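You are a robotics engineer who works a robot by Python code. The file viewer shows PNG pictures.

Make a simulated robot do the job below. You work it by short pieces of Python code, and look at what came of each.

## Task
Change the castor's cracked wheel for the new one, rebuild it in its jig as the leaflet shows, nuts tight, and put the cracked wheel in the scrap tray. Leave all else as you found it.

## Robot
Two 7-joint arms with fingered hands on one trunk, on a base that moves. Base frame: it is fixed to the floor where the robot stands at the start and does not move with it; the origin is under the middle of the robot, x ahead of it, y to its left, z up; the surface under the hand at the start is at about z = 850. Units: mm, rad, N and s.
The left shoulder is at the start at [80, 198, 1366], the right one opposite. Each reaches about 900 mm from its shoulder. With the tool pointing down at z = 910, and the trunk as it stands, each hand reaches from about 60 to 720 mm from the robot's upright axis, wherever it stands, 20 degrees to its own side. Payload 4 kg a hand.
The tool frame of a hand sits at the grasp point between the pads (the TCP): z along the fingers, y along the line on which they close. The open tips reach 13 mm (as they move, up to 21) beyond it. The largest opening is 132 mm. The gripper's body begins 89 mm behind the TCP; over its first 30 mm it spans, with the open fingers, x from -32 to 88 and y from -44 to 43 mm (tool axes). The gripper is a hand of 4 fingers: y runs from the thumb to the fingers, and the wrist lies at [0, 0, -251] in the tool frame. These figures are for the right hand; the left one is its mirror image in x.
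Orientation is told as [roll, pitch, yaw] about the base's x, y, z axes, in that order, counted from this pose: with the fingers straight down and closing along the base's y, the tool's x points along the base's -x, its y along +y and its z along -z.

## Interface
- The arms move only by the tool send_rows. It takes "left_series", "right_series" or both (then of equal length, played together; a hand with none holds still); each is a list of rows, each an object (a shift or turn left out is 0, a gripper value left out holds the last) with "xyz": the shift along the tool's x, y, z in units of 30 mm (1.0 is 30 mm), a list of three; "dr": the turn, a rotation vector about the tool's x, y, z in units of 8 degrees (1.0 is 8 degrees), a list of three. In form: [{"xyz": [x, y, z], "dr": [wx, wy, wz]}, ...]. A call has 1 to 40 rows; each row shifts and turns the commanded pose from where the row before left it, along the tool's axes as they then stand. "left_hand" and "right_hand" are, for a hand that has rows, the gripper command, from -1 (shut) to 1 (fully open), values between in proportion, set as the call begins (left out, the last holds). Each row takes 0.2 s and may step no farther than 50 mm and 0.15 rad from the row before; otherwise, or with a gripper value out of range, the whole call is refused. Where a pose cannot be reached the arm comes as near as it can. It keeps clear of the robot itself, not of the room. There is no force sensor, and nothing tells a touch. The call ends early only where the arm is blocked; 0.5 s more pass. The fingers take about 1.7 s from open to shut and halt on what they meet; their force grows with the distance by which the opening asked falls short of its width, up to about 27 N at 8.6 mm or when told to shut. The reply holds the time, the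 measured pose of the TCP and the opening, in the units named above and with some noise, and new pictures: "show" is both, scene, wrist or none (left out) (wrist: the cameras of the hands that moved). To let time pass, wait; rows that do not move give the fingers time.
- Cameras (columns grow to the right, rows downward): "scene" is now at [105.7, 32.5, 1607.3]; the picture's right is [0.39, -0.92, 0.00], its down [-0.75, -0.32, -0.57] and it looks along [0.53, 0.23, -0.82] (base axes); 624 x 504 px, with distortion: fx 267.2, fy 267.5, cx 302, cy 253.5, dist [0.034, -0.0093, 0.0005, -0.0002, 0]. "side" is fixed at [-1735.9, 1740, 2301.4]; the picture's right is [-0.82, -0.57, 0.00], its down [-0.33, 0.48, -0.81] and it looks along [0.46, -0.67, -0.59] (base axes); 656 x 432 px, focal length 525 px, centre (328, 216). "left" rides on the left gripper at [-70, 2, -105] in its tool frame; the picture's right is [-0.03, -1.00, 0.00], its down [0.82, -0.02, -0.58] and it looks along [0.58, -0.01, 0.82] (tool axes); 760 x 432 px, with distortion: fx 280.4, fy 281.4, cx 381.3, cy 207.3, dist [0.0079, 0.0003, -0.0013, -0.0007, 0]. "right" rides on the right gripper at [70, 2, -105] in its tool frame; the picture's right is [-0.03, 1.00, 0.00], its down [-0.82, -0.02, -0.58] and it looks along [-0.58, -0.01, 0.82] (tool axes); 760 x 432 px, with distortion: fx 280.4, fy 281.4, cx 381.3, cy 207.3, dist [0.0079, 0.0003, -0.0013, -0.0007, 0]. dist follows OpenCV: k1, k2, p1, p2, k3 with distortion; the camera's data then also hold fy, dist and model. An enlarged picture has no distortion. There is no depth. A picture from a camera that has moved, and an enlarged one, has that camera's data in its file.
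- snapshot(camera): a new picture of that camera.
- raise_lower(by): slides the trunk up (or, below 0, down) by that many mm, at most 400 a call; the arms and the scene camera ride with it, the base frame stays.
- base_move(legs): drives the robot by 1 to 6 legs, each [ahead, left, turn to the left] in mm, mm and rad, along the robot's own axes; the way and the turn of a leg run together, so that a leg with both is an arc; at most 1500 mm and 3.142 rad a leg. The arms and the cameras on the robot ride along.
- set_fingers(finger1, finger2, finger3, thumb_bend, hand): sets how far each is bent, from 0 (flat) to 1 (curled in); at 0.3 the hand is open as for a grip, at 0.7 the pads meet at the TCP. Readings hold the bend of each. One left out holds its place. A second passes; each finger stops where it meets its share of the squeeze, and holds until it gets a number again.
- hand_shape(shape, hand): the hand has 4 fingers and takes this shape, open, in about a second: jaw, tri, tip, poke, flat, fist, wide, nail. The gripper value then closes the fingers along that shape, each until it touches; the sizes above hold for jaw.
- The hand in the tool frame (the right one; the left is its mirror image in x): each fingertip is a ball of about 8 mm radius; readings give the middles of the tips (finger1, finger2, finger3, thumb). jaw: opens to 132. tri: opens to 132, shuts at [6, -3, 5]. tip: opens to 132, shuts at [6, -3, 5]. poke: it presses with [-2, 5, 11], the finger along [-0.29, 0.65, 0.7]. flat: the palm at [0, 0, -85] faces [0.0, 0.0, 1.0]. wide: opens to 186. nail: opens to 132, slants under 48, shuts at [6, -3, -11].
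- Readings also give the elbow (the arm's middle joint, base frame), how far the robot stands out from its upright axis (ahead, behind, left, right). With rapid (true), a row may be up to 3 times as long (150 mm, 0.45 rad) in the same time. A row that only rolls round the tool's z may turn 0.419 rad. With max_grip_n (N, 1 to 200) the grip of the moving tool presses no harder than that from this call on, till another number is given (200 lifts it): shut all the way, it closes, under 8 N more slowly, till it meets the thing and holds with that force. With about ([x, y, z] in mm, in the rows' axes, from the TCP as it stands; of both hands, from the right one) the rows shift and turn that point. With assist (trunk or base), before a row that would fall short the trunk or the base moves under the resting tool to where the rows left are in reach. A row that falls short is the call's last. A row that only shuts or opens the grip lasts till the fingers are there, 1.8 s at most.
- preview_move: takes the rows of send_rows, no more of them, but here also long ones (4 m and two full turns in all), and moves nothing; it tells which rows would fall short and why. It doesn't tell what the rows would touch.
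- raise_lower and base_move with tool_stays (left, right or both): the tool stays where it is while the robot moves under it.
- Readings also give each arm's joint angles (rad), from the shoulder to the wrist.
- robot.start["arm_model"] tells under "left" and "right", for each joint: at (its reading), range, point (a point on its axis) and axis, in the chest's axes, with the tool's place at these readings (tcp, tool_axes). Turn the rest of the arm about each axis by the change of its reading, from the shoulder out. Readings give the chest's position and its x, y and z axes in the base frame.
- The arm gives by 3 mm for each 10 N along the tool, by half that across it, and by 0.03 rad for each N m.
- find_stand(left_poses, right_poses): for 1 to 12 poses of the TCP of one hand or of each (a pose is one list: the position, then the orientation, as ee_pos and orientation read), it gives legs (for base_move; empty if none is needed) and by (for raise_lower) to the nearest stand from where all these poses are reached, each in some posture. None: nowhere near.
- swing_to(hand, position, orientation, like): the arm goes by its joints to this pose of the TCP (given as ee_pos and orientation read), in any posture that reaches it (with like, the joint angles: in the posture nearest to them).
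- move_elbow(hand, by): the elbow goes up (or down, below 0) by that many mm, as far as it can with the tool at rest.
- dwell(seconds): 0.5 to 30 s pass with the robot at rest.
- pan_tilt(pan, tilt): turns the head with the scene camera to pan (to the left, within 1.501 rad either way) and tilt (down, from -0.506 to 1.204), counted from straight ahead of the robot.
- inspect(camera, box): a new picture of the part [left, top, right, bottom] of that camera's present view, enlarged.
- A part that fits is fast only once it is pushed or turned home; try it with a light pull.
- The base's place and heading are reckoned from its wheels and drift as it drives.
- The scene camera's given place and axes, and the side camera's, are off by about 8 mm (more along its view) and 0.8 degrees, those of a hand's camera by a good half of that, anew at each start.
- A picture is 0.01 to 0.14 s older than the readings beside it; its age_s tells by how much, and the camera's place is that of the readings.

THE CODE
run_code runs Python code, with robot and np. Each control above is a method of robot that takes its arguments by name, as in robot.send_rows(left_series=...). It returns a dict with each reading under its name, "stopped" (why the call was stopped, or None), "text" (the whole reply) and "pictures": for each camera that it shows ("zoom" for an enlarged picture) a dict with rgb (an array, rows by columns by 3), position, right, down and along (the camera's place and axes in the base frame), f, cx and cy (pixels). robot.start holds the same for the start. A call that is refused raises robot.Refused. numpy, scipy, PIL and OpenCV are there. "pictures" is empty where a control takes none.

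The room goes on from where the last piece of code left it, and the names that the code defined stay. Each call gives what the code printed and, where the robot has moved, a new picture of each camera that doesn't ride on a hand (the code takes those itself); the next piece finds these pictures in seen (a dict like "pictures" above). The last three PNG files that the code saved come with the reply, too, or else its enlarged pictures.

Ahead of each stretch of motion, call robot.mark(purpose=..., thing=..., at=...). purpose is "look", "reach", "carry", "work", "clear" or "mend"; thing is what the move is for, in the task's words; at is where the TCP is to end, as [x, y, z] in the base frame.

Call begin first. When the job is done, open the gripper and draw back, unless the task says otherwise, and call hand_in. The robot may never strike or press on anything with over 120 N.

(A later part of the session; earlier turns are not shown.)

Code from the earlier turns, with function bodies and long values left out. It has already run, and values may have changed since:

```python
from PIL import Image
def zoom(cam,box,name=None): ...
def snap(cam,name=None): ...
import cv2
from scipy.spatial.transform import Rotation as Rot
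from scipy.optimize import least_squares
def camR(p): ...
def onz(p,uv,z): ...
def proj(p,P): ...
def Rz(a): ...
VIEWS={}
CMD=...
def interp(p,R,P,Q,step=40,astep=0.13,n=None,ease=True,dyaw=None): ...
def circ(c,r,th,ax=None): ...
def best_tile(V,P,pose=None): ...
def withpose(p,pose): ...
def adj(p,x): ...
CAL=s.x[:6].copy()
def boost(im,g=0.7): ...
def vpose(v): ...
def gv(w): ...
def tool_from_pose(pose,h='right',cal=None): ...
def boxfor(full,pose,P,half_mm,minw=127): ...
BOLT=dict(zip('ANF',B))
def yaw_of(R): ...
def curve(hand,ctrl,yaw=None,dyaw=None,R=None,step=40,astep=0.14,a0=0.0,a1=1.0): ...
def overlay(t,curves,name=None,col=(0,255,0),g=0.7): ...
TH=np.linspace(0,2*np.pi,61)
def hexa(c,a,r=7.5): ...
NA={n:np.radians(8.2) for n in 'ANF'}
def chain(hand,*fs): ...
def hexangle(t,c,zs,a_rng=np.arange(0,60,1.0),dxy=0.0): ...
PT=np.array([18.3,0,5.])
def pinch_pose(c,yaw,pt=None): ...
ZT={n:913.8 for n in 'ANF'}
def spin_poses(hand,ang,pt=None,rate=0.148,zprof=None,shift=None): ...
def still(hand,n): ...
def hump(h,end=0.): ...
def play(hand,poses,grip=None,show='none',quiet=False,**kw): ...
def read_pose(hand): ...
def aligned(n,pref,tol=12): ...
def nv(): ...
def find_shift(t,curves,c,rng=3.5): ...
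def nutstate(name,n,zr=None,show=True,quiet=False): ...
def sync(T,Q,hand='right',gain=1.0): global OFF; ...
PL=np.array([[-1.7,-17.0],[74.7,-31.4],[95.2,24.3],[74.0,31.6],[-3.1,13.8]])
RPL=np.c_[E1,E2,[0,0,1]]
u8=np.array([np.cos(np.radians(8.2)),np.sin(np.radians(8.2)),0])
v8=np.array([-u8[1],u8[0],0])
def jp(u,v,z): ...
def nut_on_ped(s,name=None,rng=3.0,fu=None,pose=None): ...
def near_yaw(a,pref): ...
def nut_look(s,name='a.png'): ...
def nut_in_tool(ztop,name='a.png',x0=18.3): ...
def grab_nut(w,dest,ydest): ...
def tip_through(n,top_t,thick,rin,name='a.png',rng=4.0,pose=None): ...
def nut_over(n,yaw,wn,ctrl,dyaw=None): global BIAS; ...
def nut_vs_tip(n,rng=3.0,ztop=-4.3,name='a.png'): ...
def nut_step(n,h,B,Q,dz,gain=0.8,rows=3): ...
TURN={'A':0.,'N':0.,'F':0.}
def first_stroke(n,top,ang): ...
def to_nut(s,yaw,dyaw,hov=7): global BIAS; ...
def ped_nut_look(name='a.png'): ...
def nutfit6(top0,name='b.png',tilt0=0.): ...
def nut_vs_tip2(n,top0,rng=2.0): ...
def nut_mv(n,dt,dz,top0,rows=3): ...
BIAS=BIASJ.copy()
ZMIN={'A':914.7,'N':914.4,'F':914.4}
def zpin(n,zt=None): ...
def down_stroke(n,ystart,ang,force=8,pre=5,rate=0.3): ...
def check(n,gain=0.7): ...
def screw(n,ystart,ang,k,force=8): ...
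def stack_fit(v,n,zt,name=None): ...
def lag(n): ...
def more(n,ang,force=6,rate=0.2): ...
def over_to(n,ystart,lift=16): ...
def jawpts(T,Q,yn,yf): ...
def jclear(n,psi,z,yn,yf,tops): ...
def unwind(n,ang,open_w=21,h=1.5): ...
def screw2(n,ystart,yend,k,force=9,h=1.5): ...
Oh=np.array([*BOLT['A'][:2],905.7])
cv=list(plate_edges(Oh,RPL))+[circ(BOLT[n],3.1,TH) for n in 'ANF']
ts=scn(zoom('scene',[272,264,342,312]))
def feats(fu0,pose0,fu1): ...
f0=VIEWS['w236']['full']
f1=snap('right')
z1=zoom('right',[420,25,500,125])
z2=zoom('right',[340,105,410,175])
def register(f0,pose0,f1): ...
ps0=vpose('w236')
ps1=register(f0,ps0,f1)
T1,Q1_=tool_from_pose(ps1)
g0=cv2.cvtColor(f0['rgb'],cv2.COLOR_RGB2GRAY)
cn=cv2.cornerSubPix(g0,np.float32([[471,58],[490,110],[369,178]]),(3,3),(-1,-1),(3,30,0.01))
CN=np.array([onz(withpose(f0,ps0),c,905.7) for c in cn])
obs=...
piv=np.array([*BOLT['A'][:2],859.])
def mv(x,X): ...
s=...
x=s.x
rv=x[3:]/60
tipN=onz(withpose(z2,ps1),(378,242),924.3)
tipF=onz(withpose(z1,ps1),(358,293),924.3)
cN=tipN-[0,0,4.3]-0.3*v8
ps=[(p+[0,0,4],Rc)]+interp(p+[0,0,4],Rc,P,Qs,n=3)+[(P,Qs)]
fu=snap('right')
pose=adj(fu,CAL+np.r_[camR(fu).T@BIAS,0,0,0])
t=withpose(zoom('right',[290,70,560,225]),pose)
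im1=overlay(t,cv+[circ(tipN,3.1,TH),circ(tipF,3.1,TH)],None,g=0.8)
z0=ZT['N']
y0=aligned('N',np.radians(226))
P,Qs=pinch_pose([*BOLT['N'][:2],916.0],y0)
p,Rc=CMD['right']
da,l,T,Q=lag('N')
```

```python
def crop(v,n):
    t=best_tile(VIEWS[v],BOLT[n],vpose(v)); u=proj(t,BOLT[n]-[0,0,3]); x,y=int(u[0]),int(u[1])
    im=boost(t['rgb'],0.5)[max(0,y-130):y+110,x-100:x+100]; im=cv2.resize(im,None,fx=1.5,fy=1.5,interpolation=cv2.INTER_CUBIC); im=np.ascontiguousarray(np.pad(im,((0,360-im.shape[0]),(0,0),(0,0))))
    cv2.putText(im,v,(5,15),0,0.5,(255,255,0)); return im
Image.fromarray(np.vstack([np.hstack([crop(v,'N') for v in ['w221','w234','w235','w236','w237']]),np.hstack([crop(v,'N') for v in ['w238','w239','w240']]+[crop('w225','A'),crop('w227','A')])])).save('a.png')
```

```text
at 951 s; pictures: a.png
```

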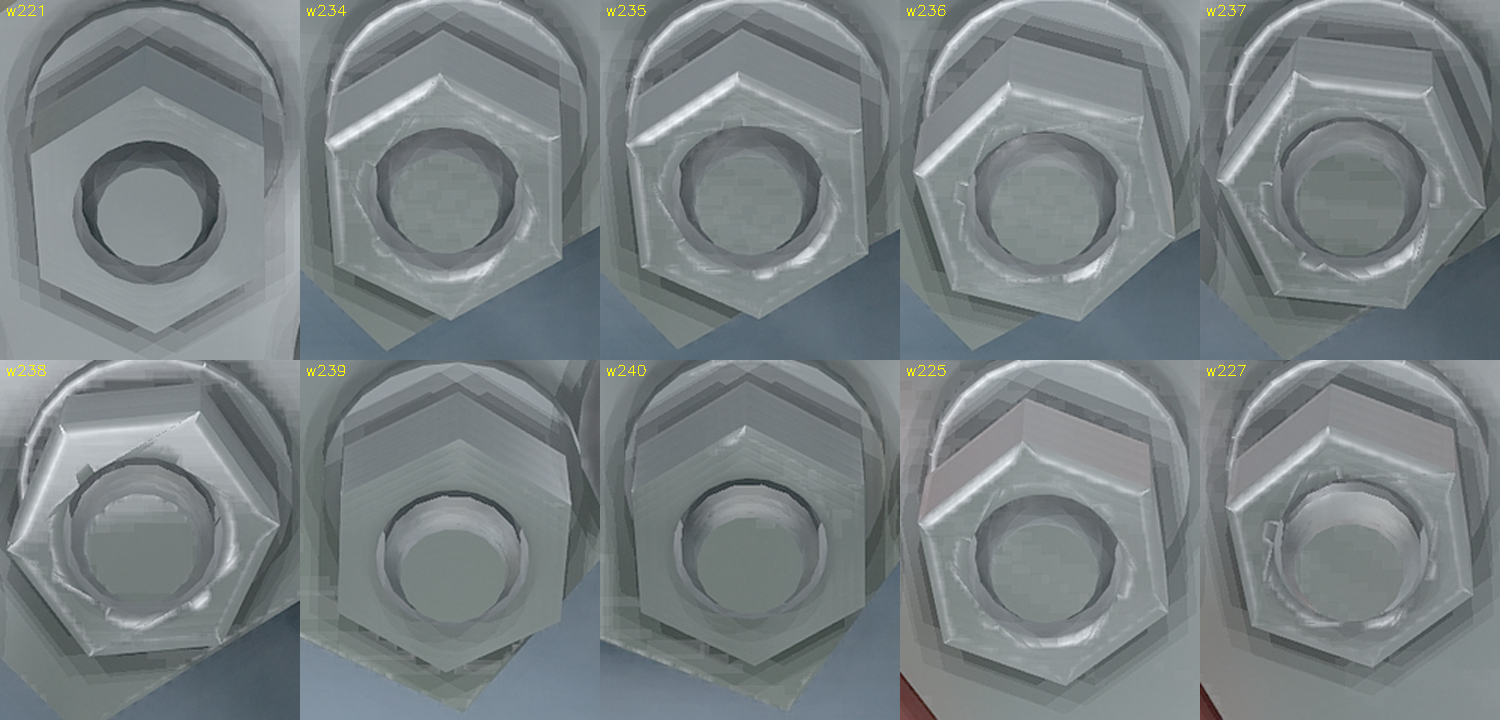

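```python
TIPZ={'A':919.2,'N':919.5,'F':919.5}
def nutloc(n,name='a.png',rng=4.0,angs=None):
    fu=snap('right'); pose=adj(fu,CAL+np.r_[camR(fu).T@BIAS,0,0,0]); T,Q=tool_from_pose(pose); dz=0.5*(read_pose('right')[0][2]-0.5-T[2]); pose=(pose[0]+[0,0,dz],pose[1]); T=T+[0,0,dz]
    c=np.array([*BOLT[n][:2],ZT[n]]); t=withpose(zoom('right',boxfor(fu,pose,c,16)),pose); k=np.linspace(0.15,0.85,7)[:,None]; best=(-1,)
    def cvs(c,a):
        V=hexa(c,np.radians(a),7.35); return [V[i]*(1-k)+V[i+1]*k for i in range(6)]+[circ(c+[0,0,TIPZ[n]-ZT[n]],3.1,TH[::2])]
    for a in (np.arange(0,60,3.) if angs is None else angs):
        uv,sc=find_shift(t,cvs(c,a),c,rng)
        if sc>best[0]: best=(sc,a,onz(t,uv,c[2]))
    P=best[2]; h=hexangle(t,P,[c[2]],a_rng=best[1]+np.arange(-4,4.1,1)); a=h[1]%60
    if name: overlay(t,cvs(P,a),name,g=0.6)
    da=(a-np.degrees(NA[n])+30)%60-30; NA[n]=np.radians(a); TURN[n]-=da; ZT[n]+=1.25*da/360
    l=(a-np.degrees(yaw_of(Q))+30)%60-30; e=Q.T@(P-T); Tt=T+np.r_[(c-P)[:2],0]
    print('  %s sc %.1f ang %.0f lost %.0f nut-hand %.0f yaw %.0f turn %.0f top %.1f | in tool'%(n,best[0],a,da,l,np.degrees(yaw_of(Q))%360,TURN[n],ZT[n]),e.round(1),'vs map',(P-c)[:2].round(1),'T-cmd',(Tt-CMD['right'][0]).round(1))
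    return dict(T=Tt,Q=Q,e=e,da=da,l=l,sc=best[0],off=(P-c)[:2])
s=nutloc('N'); sync(s['T'],s['Q'],gain=0.6)
P,Qs=pinch_pose([*BOLT['N'][:2],915.8],aligned('N',np.radians(226))); print(P-CMD['right'][0])
```

```text
N sc 2.2 ang 42 lost 1 nut-hand 0 yaw 222 turn 602 top 918.1 | in tool [16.8  1.4  3.1] vs map [ 0.1 -1.8] T-cmd [-0.3  0.5  0.5]
[-0.29 -1.93 -0.2 ]
at 951 s; pictures: a.png
```

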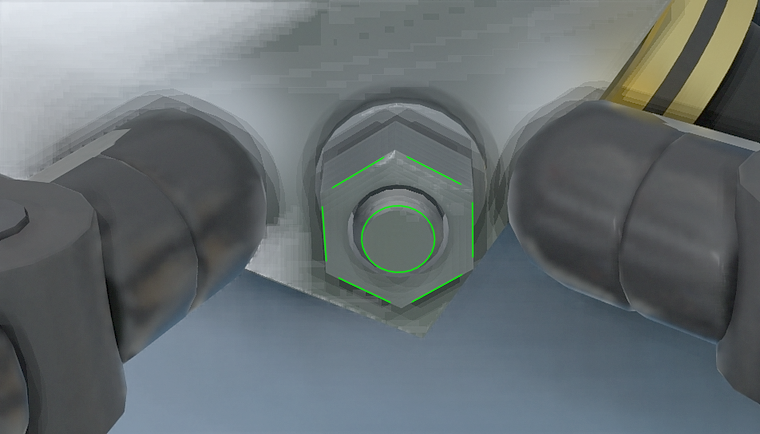

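```python
def stroke3(n,y0,yend,z,force=8,rate=0.22,pre=5):
    ang=y0-yend; P,Q=pinch_pose([*BOLT[n][:2],z],y0)
    ps=chain('right',lambda:interp(*CMD['right'],P,Q,n=1),lambda:still('right',pre-1),lambda:spin_poses('right',-ang,rate=rate,zprof=lambda a:-0.5*1.25*ang/2/np.pi*a))
    r=play('right',ps,grip=-1,max_grip_n=force,rapid=True,quiet=True); tips=r['right_fingertips']
    ZT[n]-=1.25*ang/2/np.pi; NA[n]-=ang; TURN[n]+=np.degrees(ang)
    print('stroke t %.0f'%r['time_s'],'pinch',tips[0][1],tips[3][1],'err',(read_pose('right')[0]-CMD['right'][0]).round(1)); return r
r=stroke3('N',np.radians(222),np.radians(131),915.8); s=nutloc('N')
Image.fromarray(boost(zoom('right',[215,60,470,205])['rgb'],0.7)).save('b.png')
```

```text
stroke t 955 pinch 11.8 -12.6 err [1.  0.1 2.3]
  N sc 1.9 ang 15 lost 4 nut-hand 4 yaw 131 turn 689 top 917.8 | in tool [17.3 -0.3  4.1] vs map [0.  0.5] T-cmd [ 0.5 -0.9  1.2]
at 955 s; pictures: scene, side, a.png, b.png
```

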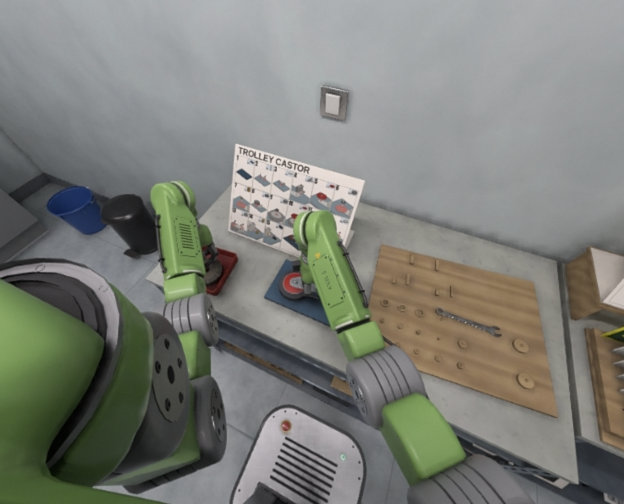

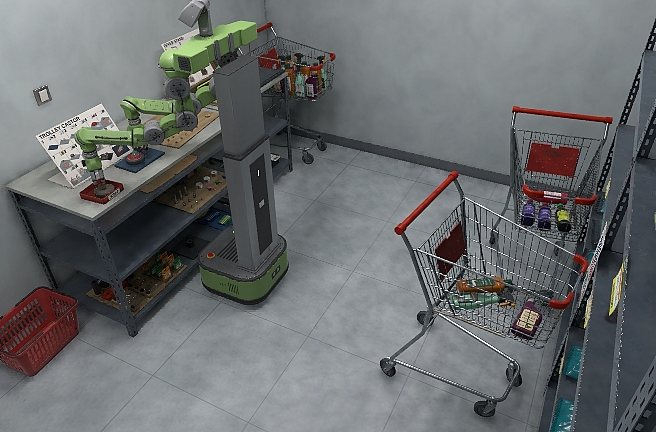

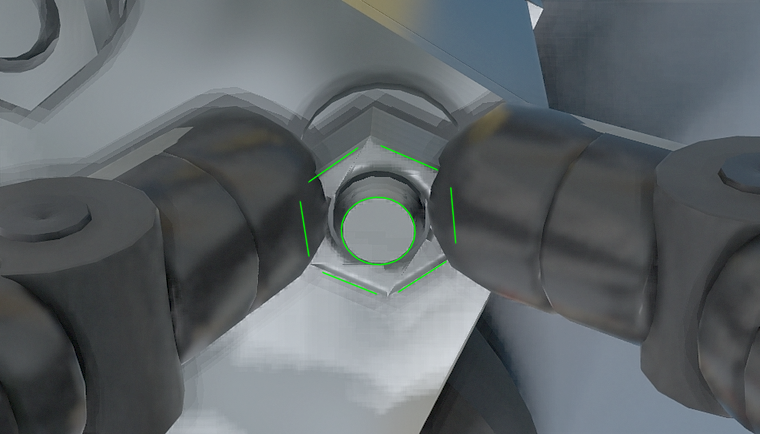

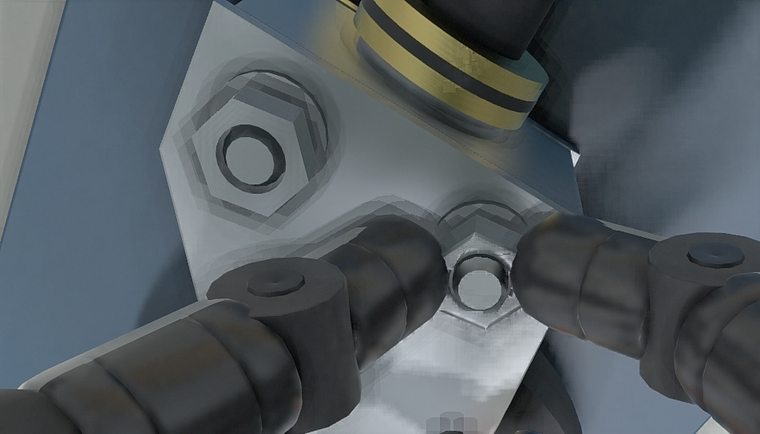

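```python
def zp3(n): return max(ZMIN[n]+0.2,ZT[n]-2.3)
def unwind3(n,yto,open_w=20.5,h=4.0):
    z=zp3(n); p,R=CMD['right']; c=p+R@PT; tgt=np.array([*BOLT[n][:2],z]); y=yaw_of(R); ang=(yto-y)%(2*np.pi)
    a0=np.radians(5); R1=Rz(a0)@R; first=(c-R1@PT,R1)
    ps=chain('right',lambda:[first,first],lambda:spin_poses('right',ang-a0,rate=0.36,zprof=hump(h,z-c[2]),shift=np.r_[(tgt-c)[:2],0]))
    return play('right',ps+[ps[-1]],grip=gv(open_w),rapid=True,quiet=True,max_grip_n=10)
def screw3(n,ystart,yend,k,force=8,last_unwind=True):
    for i in range(k):
        y0=ystart+np.clip((NA[n]-np.radians(4)-ystart+np.pi/6)%(np.pi/3)-np.pi/6,-0.5,np.radians(7))
        r=stroke3(n,y0,yend,zp3(n),force)
        if r['stopped'] or (r['right_fingertips'][0][1]-r['right_fingertips'][3][1])<20: return False
        if i==k-1 and not last_unwind: return True
        r=unwind3(n,ystart)
        if r['stopped']: return False
        s=nutloc(n)
        if s['sc']<1.6 or abs(s['da'])>10 or np.linalg.norm(s['off'])>3.2: return False
        sync(s['T'],s['Q'],gain=0.6)
    return True
ps=spin_poses('right',-np.radians(9),rate=0.2); r=play('right',ps,quiet=True); NA['N']-=np.radians(9); TURN['N']+=9
r=unwind3('N',np.radians(242)); s=nutloc('N'); sync(s['T'],s['Q'],gain=0.6)
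if abs(s['da'])<8: print(screw3('N',np.radians(242),np.radians(122),2))
```

```text
Traceback (most recent call last):
  File "code386", line 19, in <module>
    ps=spin_poses('right',-np.radians(9),rate=0.2); r=play('right',ps,quiet=True); NA['N']-=np.radians(9); TURN['N']+=9
                                                      ~~~~^^^^^^^^^^^^^^^^^^^^^^^
  File "code86", line 11, in play
    r=upd(robot.send_rows(**a,**kw))
          ~~~~~~~~~~~~~~~^^^^^^^^^^
Refused: row 1 steps farther than a row can; nothing moved
at 955 s; pictures: scene, side
```

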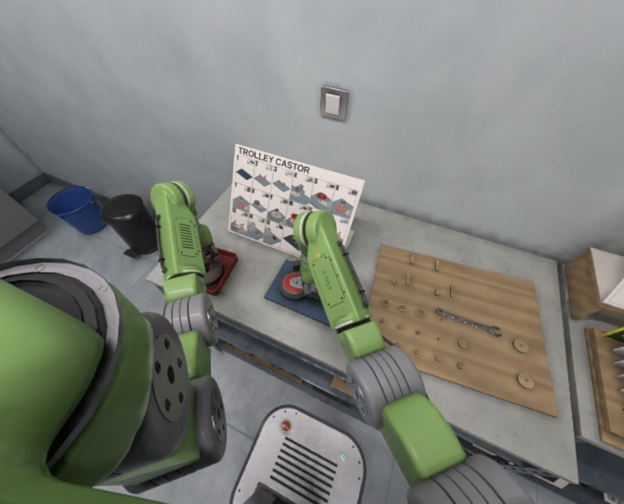

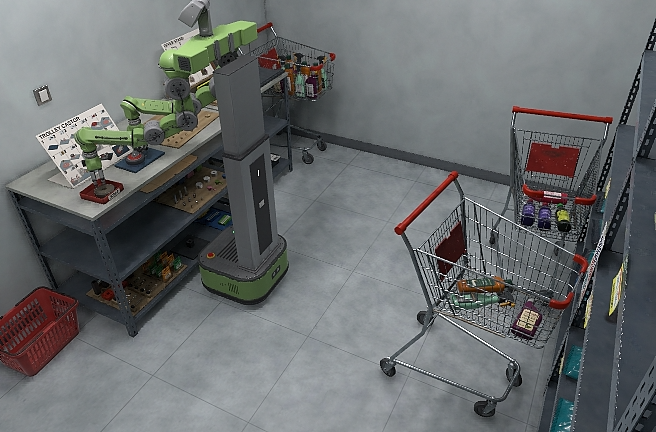

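```python
ps=spin_poses('right',-np.radians(9),rate=0.12); r=play('right',ps,quiet=True); NA['N']-=np.radians(9); TURN['N']+=9
r=unwind3('N',np.radians(242)); s=nutloc('N'); sync(s['T'],s['Q'],gain=0.6)
if abs(s['da'])<8: print(screw3('N',np.radians(242),np.radians(122),2))
```

```text
N sc 2.2 ang 7 lost 1 nut-hand 5 yaw 242 turn 697 top 917.8 | in tool [19.7  0.2  3.9] vs map [ 0.3 -1.3] T-cmd [-0.8 -1.2  1.3]
stroke t 962 pinch 11.1 -12.1 err [1.3 1.3 0.6]
  N sc 1.9 ang 10 lost 4 nut-hand 8 yaw 242 turn 814 top 917.4 | in tool [19.3 -1.4  3.3] vs map [-0.1 -0.7] T-cmd [ 0.9 -1.6  0.5]
stroke t 968 pinch 12.8 -11.7 err [1.3 1.2 0.7]
  N sc 2.0 ang 10 lost 4 nut-hand 8 yaw 242 turn 934 top 916.9 | in tool [17.2 -1.5  3.7] vs map [-0.4 -2. ] T-cmd [1.9 0.3 1. ]
True
at 970 s; pictures: scene, side, a.png
```

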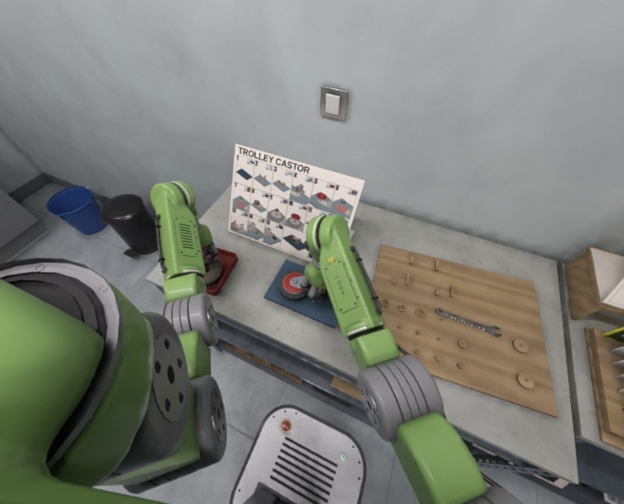

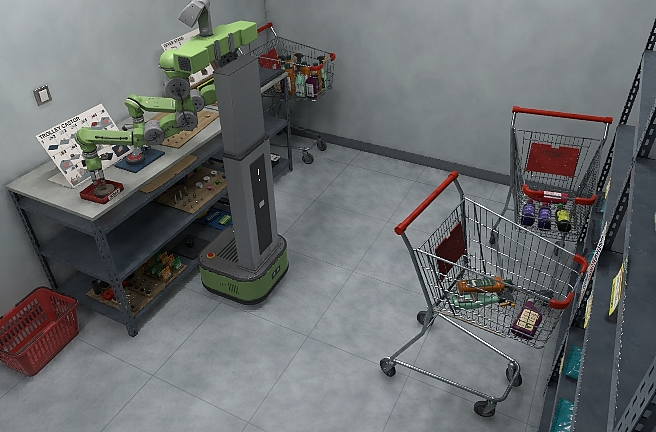

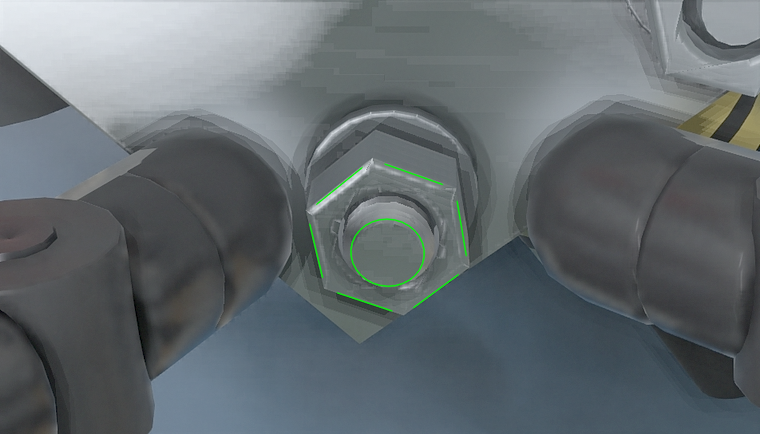

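```python
print(screw3('N',np.radians(242),np.radians(122),5))
```

```text
stroke t 974 pinch 12.3 -13.6 err [ 0.4 -0.4  0.4]
  N sc 2.1 ang 8 lost 2 nut-hand 6 yaw 242 turn 1056 top 916.5 | in tool [17.5  2.   3.8] vs map [-0.2 -0.9] T-cmd [-1.4  1.7  0.8]
stroke t 980 pinch 13.1 -12.0 err [-0.2 -0.1  1.1]
  N sc 2.2 ang 11 lost 5 nut-hand 9 yaw 242 turn 1173 top 916.1 | in tool [17.2  0.3  4.1] vs map [-0.2 -1. ] T-cmd [0.2 1.1 0.5]
stroke t 986 pinch 12.8 -11.5 err [0.5 0.4 1. ]
  N sc 2.2 ang 7 lost 1 nut-hand 5 yaw 242 turn 1297 top 915.7 | in tool [19.8 -0.   4.3] vs map [-0.9 -0.8] T-cmd [-0.6 -1.4  0.4]
stroke t 992 pinch 13.6 -12.0 err [ 0.2  0.2 -0.1]
  N sc 2.2 ang 12 lost 6 nut-hand 10 yaw 242 turn 1412 top 915.3 | in tool [17.7 -0.7  4.6] vs map [ 0.1 -0.3] T-cmd [0.9 0.2 0.2]
stroke t 998 pinch 10.8 -12.6 err [ 0.9  1.1 -0.1]
  N sc 2.3 ang 7 lost 1 nut-hand 5 yaw 242 turn 1537 top 914.9 | in tool [19.2  1.5  4.1] vs map [-0.2 -0.4] T-cmd [-1.8 -0.  -0.5]
True
at 1000 s; pictures: scene, side, a.png
```

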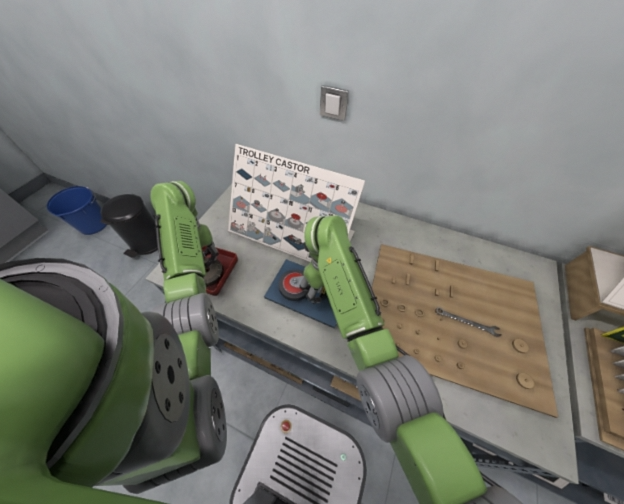

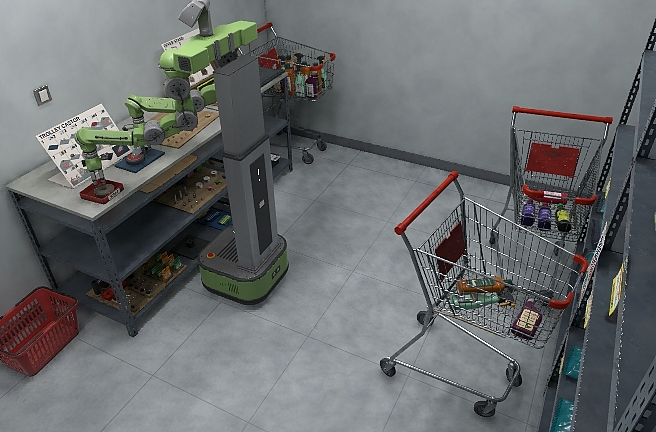

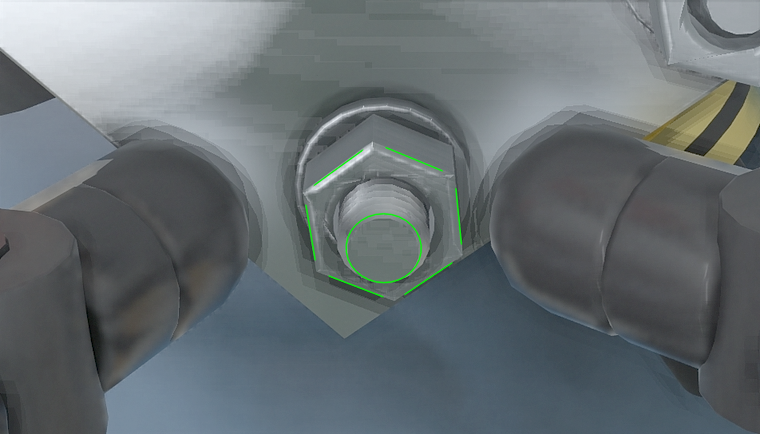

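```python
def feel(n,y0,first,yend,step=24,force=6):
    """turn from y0 by first degrees, then on in steps till the nut stays behind or yend is reached"""
    r=stroke3(n,np.radians(y0),np.radians(y0-first),zp3(n),force,pre=6); y=y0-first
    while True:
        s=nutloc(n)
        if s['da']>=7 or s['l']>=13 or s['sc']<1.4 or np.linalg.norm(s['off'])>3.2: return True,s
        if y<=yend+1: return False,s
        a=min(step,y-yend); ps=spin_poses('right',-np.radians(a),rate=0.2); r=play('right',ps,rapid=True,quiet=True); y-=a
        NA[n]-=np.radians(a); TURN[n]+=a; ZT[n]-=1.25*a/360
if screw3('N',np.radians(242),np.radians(122),1,force=7):
    st,s=feel('N',np.degrees(aligned('N',np.radians(246)))-3,72,122); print(st)
```

```text
stroke t 1004 pinch 12.1 -9.6 err [1.1 1.  0.9]
  N sc 2.2 ang 8 lost 2 nut-hand 6 yaw 242 turn 1656 top 914.4 | in tool [18.9 -1.   5.2] vs map [ 0.  -1.1] T-cmd [ 0.7 -1.   0.1]
stroke t 1009 pinch 12.0 -13.2 err [0.  0.6 0.2]
  N sc 1.7 ang 0 lost 4 nut-hand 7 yaw 173 turn 1724 top 914.2 | in tool [19.2 -0.   5.2] vs map [-0.5  0.2] T-cmd [-0.9  0.1 -0.1]
  N sc 1.7 ang 32 lost -4 nut-hand 3 yaw 149 turn 1752 top 914.1 | in tool [18.8 -0.2  5.3] vs map [ 0.6 -0.5] T-cmd [-0.5  0.2 -0.1]
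  N sc 1.8 ang 40 lost -28 nut-hand -25 yaw 125 turn 1804 top 913.9 | in tool [18.  -0.1  6. ] vs map [0.2 0.1] T-cmd [ 0.2 -0.2  0.5]
  N sc 1.8 ang 5 lost 28 nut-hand 3 yaw 122 turn 1779 top 914.0 | in tool [18.2 -0.1  6.6] vs map [1.4 0. ] T-cmd [-0.1 -0.2  1.1]
True
at 1012 s; pictures: scene, side, a.png
```

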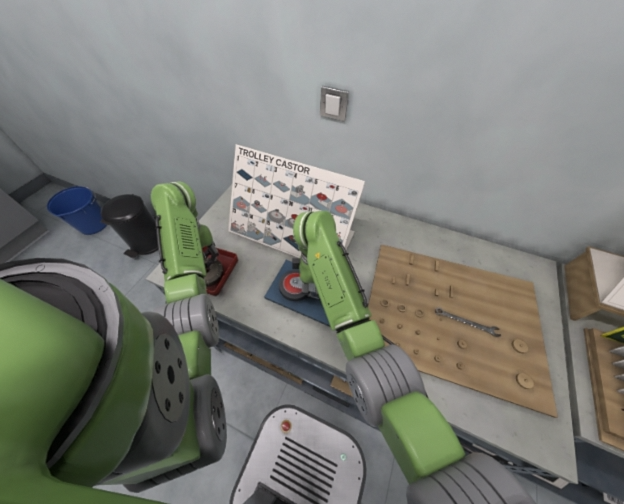

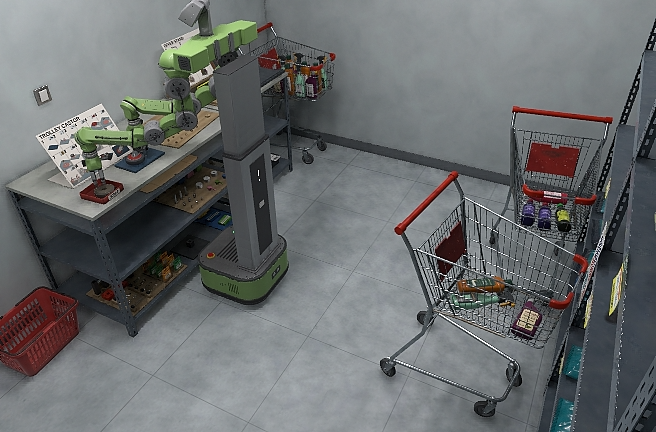

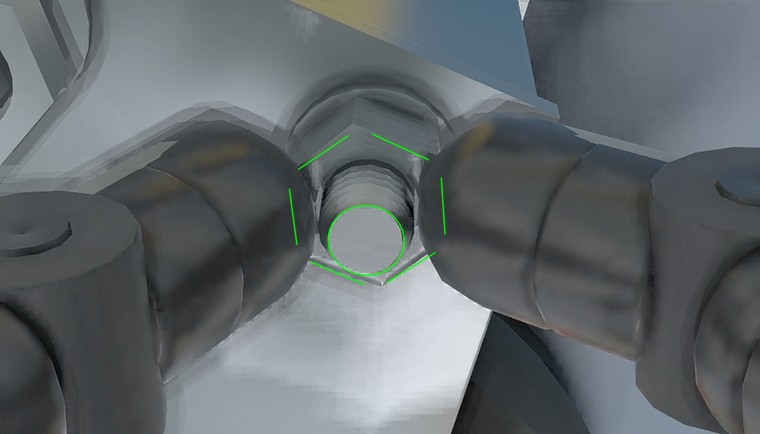

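```python
def feel(n,y0,first,yend,step=20,force=6):
    r=stroke3(n,np.radians(y0),np.radians(y0-first),zp3(n),force,pre=6); y=y0-first; a=first
    while True:
        s=nutloc(n,angs=np.degrees(NA[n])+np.arange(-6,min(a,27)+3.1,3))
        if s['l']>=12 or s['sc']<1.4 or np.linalg.norm(s['off'])>3.2: return True,s
        if y<=yend+1: return False,s
        a=min(step,y-yend); ps=spin_poses('right',-np.radians(a),rate=0.2); r=play('right',ps,rapid=True,quiet=True); y-=a
        NA[n]-=np.radians(a); TURN[n]+=a; ZT[n]-=1.25*a/360
r=unwind3('N',np.radians(186)); s=nutloc('N'); sync(s['T'],s['Q'],gain=0.6)
st,s=feel('N',np.degrees(aligned('N',np.radians(186)))-2,22,122); print(st)
```

```text
N sc 2.0 ang 10 lost 5 nut-hand 4 yaw 186 turn 1774 top 914.0 | in tool [18.2  0.6  5.4] vs map [-0.1 -0.3] T-cmd [-0.   0.6 -0.2]
stroke t 1016 pinch 11.6 -12.0 err [ 0.  -0.6 -0.7]
  N sc 1.5 ang 55 lost 7 nut-hand 9 yaw 166 turn 1789 top 914.0 | in tool [18.4  0.4  4.8] vs map [-0.3 -1. ] T-cmd [-0.   0.4 -0.8]
  N sc 1.6 ang 0 lost 25 nut-hand -26 yaw 146 turn 1784 top 914.0 | in tool [17.3  0.5  6.5] vs map [-1.9  0.1] T-cmd [ 1.1 -0.1  0.7]
  N sc 1.8 ang 47 lost 7 nut-hand -19 yaw 126 turn 1797 top 913.9 | in tool [18.1  0.4  5.8] vs map [ 0.1 -0.5] T-cmd [0.5 0.1 0.1]
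  N sc 1.7 ang 43 lost 0 nut-hand -19 yaw 122 turn 1801 top 913.9 | in tool [18.6  0.   5.9] vs map [-0.4  1.8] T-cmd [-0.1  0.3  0.2]
False
at 1018 s; pictures: scene, side, a.png
```

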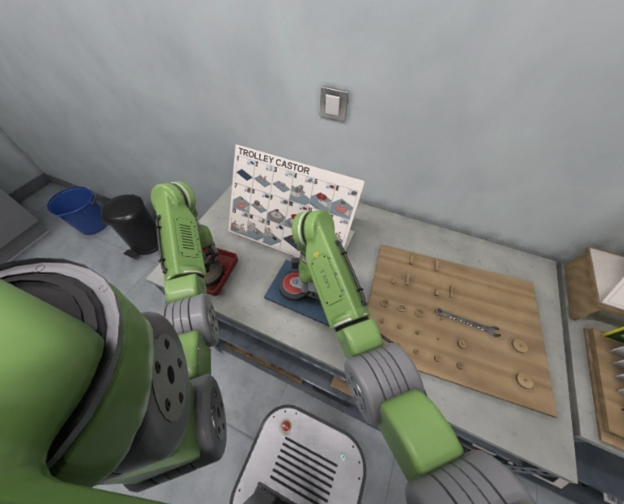

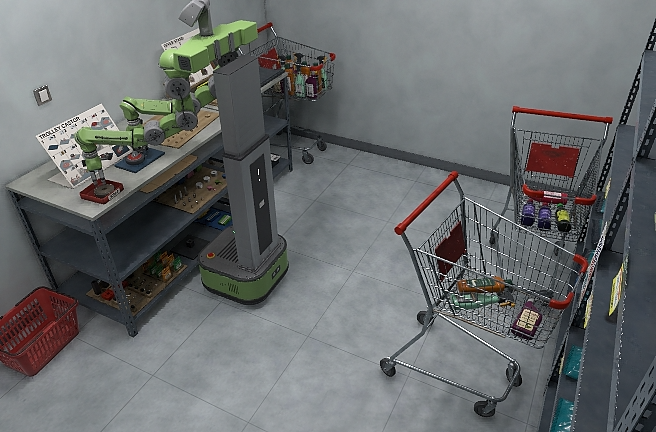

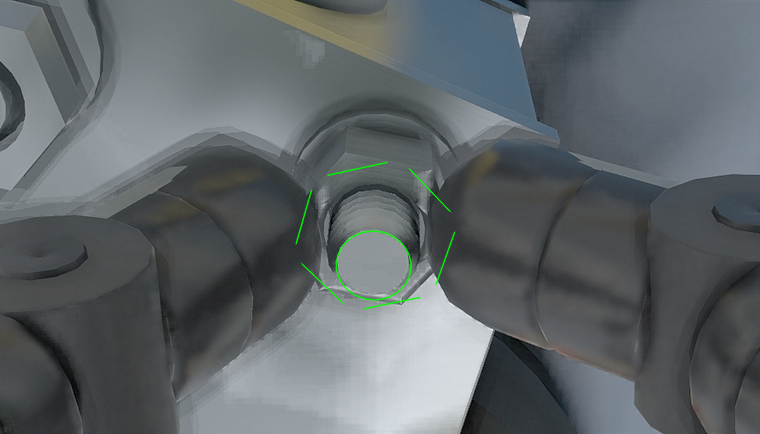

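```python
p,Rc=CMD['right']; c=p+Rc@PT; R1=Rz(np.radians(5))@Rc; P1=c-R1@PT
robot.mark(purpose='clear',thing='nut',at=list(P1+[0,0,14]))
r=play('right',[(P1,R1),(P1,R1),(P1+[0,0,6],R1),(P1+[0,0,14],R1)],grip=gv(20.5),max_grip_n=10)
NA['N']=np.radians(21); TURN['N']=1823; ZT['N']=913.9
s=nutloc('N'); sync(s['T'],s['Q'],gain=0.5)
s=nutloc('F','b.png')
```

```text
t 1019.6 r [533.8 275.8 932.5] err [ 0.1 -1.  -1.1] rot [-7.  2. -7.] w 20.8 j7 -0.583  
  N sc 2.0 ang 19 lost -2 nut-hand 12 yaw 127 turn 1825 top 913.9 | in tool [18.7 -0.4 18.7] vs map [-0.9 -1.2] T-cmd [-0.5  0.2 -1.1]
  F sc 2.3 ang 17 lost 4 nut-hand 10 yaw 127 turn 156 top 919.6 | in tool [ 35.  -29.8  12.9] vs map [-1.3 -1.5] T-cmd [ 0.1  0.4 -0.5]
at 1020 s; pictures: scene, side, a.png, b.png
```

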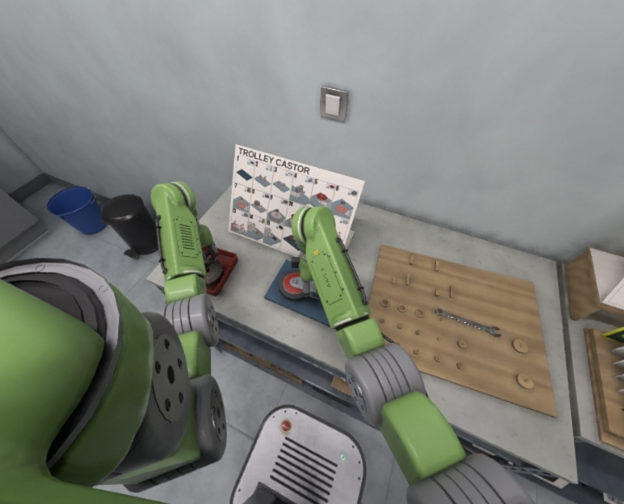

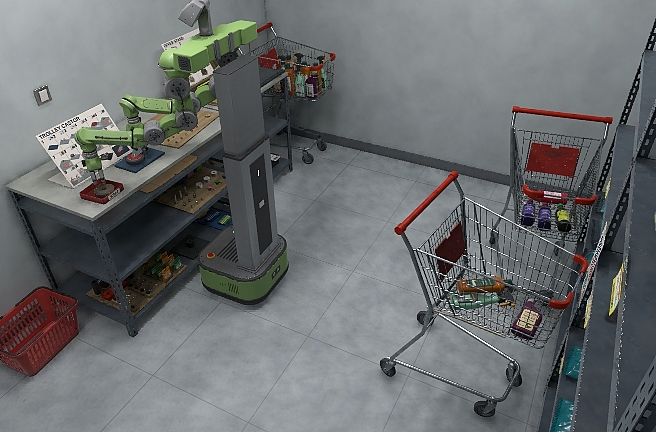

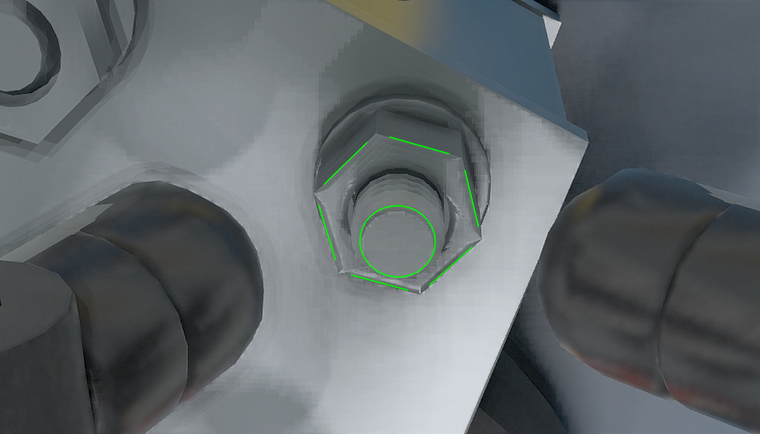

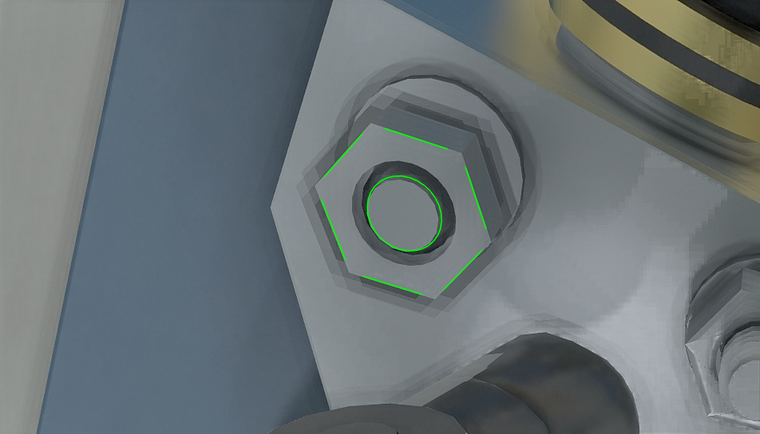

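```python
P,Qs=pinch_pose([*BOLT['F'][:2],zp3('F')+0.5],np.radians(132)); p,Rc=CMD['right']
robot.mark(purpose='reach',thing='nut',at=list(P))
ps=curve('right',[p+[6,1,6],P+[-2,0,22],P],R=Qs,step=11,astep=0.1); print([round(float(q[0][2]-5),1) for q in ps],[np.round(np.linalg.norm((q[0]+q[1]@PT-BOLT['F'])[:2]),1) for q in ps])
ps=[(p+[4,0.5,3],Rc),(0.5*(p+P)*[1,1,0]+[0,0,937],Rc),(np.r_[P[:2],935.],Qs),(np.r_[P[:2],928.],Qs),(P,Qs),(P,Qs)]
r=play('right',ps); s=nutloc('F'); sync(s['T'],s['Q'],gain=0.6)
```

```text
[930.9, 933.5, 931.3, 923.1, 917.8] [np.float64(29.6), np.float64(18.8), np.float64(8.1), np.float64(1.2), np.float64(0.0)]
t 1021.0 r [567.9 280.6 921.6] err [ 1.8 -0.  -1.2] rot [-6.  2.  2.] w 20.1 j7 -0.639  
  F sc 2.3 ang 15 lost -2 nut-hand 3 yaw 132 turn 158 top 919.6 | in tool [18.2  1.5  2.6] vs map [1.  0.2] T-cmd [ 1.2  0.9 -0.7]
at 1021 s; pictures: scene, side, a.png
```

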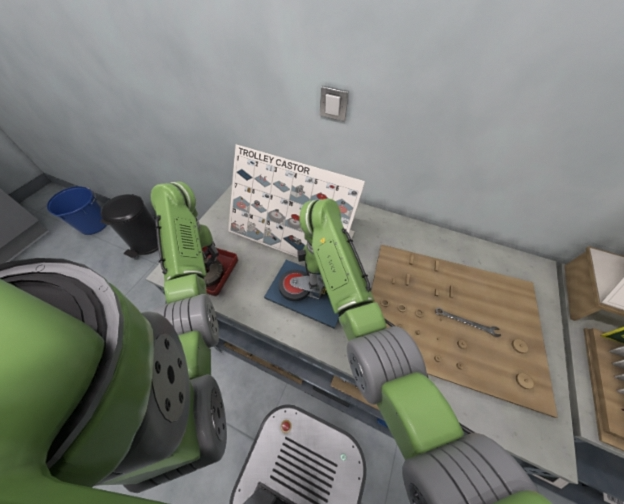

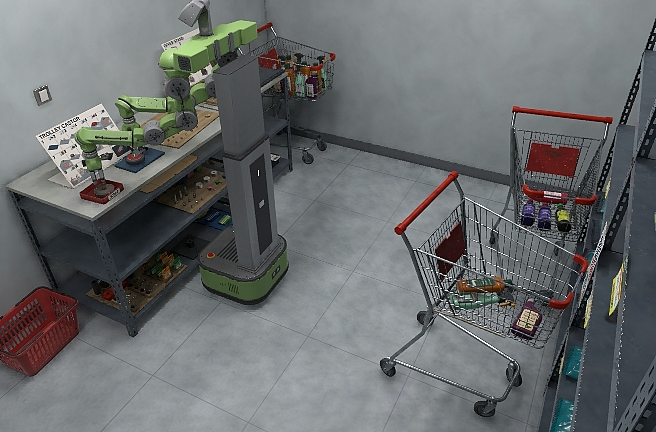

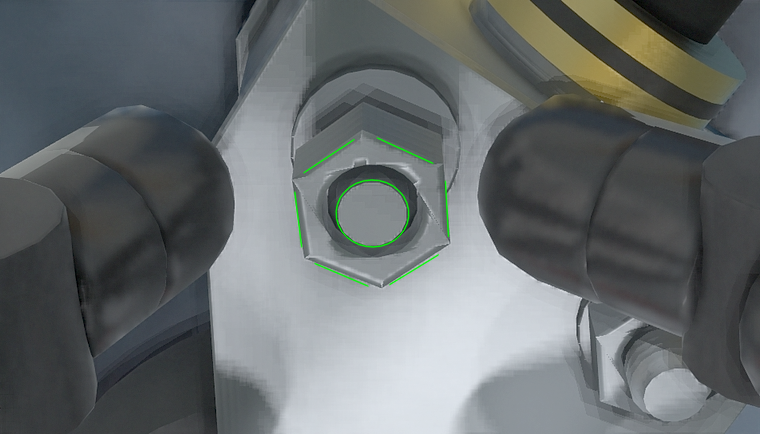

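```python
def screw3(n,ystart,yend,k,force=8,last_unwind=True,h=None,ylast=None):
    for i in range(k):
        y0=ystart+np.clip((NA[n]-np.radians(4)-ystart+np.pi/6)%(np.pi/3)-np.pi/6,-0.5,np.radians(6))
        r=stroke3(n,y0,yend,zp3(n),force)
        if r['stopped'] or (r['right_fingertips'][0][1]-r['right_fingertips'][3][1])<20: return False
        if i==k-1 and not last_unwind: return True
        if i==k-1 and ylast is not None: r=unwind3(n,ylast)
        else: r=unwind3(n,ystart,h=4.0 if h is None else h-zp3(n))
        if r['stopped']: return False
        s=nutloc(n)
        if s['sc']<1.6 or abs(s['da'])>10 or np.linalg.norm(s['off'])>3.2: return False
        sync(s['T'],s['Q'],gain=0.6)
    return True
ZMIN['F']=916.2; robot.mark(purpose='work',thing='nut',at=list(CMD['right'][0]))
print(screw3('F',np.radians(128),np.radians(-53),2,h=923.))
```

```text
stroke t 1026 pinch 11.6 -11.6 err [-0.4 -0.7  0.5]
  F sc 2.4 ang 14 lost 3 nut-hand 6 yaw 128 turn 339 top 919.0 | in tool [19.   0.7  3.2] vs map [ 0.5 -0.4] T-cmd [0.1 1.  0.4]
stroke t 1033 pinch 12.1 -11.0 err [-0.4 -1.   1.1]
  F sc 2.5 ang 14 lost 3 nut-hand 6 yaw 128 turn 519 top 918.4 | in tool [17.4 -1.4  2.5] vs map [ 0.6 -0.9] T-cmd [-0.5 -1.5 -0.6]
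True
at 1036 s; pictures: scene, side, a.png
```

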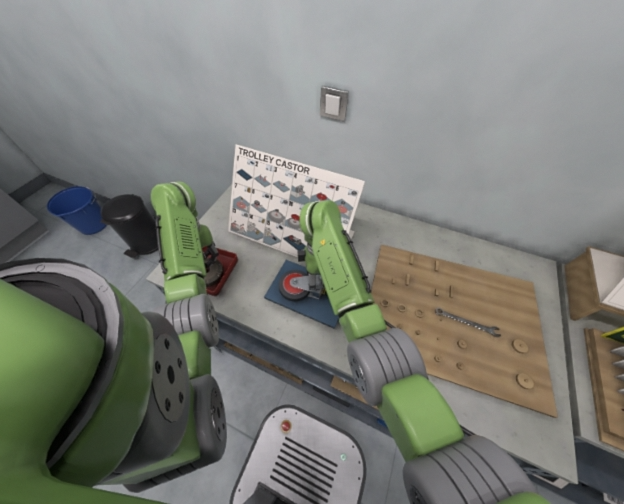

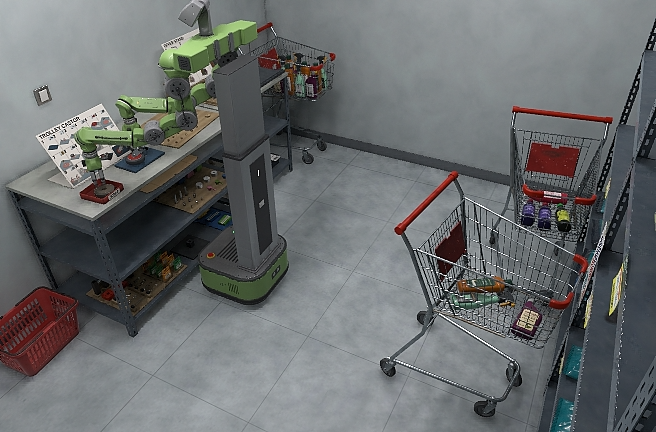

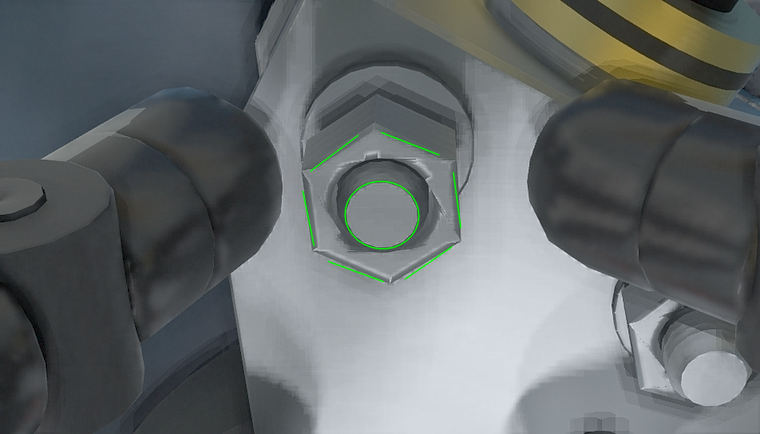

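```python
ZMIN['F']=916.0
print(screw3('F',np.radians(128),np.radians(-53),5,h=923.,ylast=np.radians(68)))
```

```text
stroke t 1041 pinch 12.2 -11.9 err [0.5 0.5 0.3]
  F sc 2.2 ang 10 lost -1 nut-hand 2 yaw 128 turn 703 top 917.7 | in tool [17.8  0.1  4.1] vs map [-1.7  0. ] T-cmd [ 0.4 -0.3  0.6]
stroke t 1049 pinch 11.9 -11.4 err [ 0.6 -1.5  1. ]
  F sc 2.1 ang 12 lost 1 nut-hand 4 yaw 128 turn 881 top 917.1 | in tool [18.5 -1.2  4.4] vs map [-1.8 -0.5] T-cmd [-1.1 -0.7  0.3]
stroke t 1056 pinch 11.9 -12.1 err [ 1.7 -0.1  0.9]
  F sc 2.0 ang 12 lost 1 nut-hand 4 yaw 128 turn 1061 top 916.5 | in tool [18.3  0.3  5.3] vs map [-1.4 -0.6] T-cmd [0.2 0.1 0.6]
stroke t 1063 pinch 12.4 -12.2 err [-0.9  0.5  1.2]
  F sc 1.9 ang 10 lost -1 nut-hand 2 yaw 128 turn 1243 top 915.8 | in tool [17.   0.4  5.5] vs map [-0.6 -1.2] T-cmd [ 1.1 -0.7  0.2]
stroke t 1071 pinch 8.7 -8.4 err [0.7 0.8 4.5]
False
at 1071 s; pictures: scene, side, a.png
```

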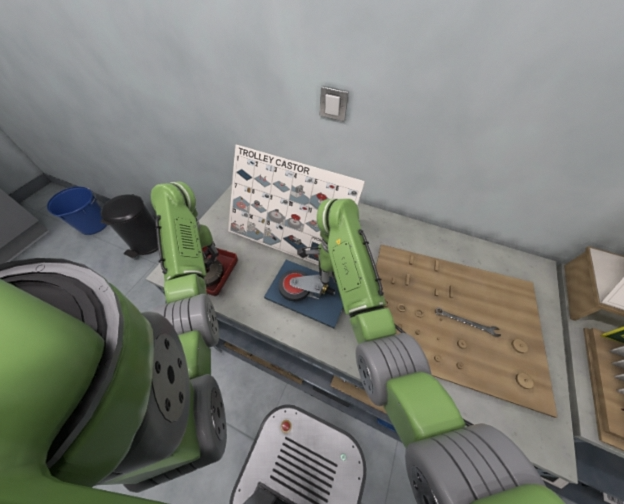

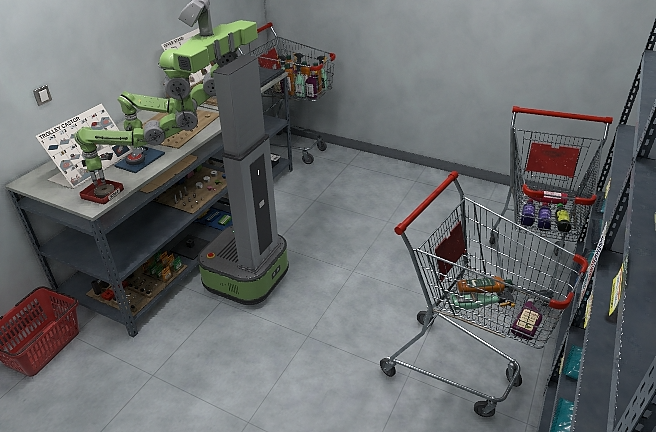

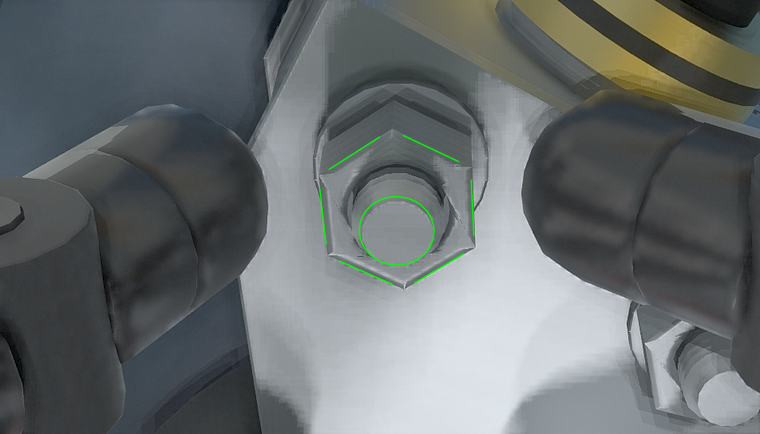

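```python
s=nutloc('F','b.png'); T0=TURN['F']; sync(s['T'],s['Q'],gain=0.3)
ZMIN['F']=914.4; ZT['F']=915.4
r=unwind3('F',np.radians(68)); s=nutloc('F')
```

```text
F sc 1.4 ang 2 lost -9 nut-hand -4 yaw 306 turn 1431 top 915.2 | in tool [23.3 -0.3 10. ] vs map [-2.5  2.3] T-cmd [ 3.  -4.   4.2]
  F sc 2.0 ang 10 lost 8 nut-hand 2 yaw 68 turn 1423 top 915.4 | in tool [18.8 -0.7  4. ] vs map [ 0.2 -0.9] T-cmd [-0.6  0.8 -0.3]
at 1073 s; pictures: scene, side, b.png, a.png
```

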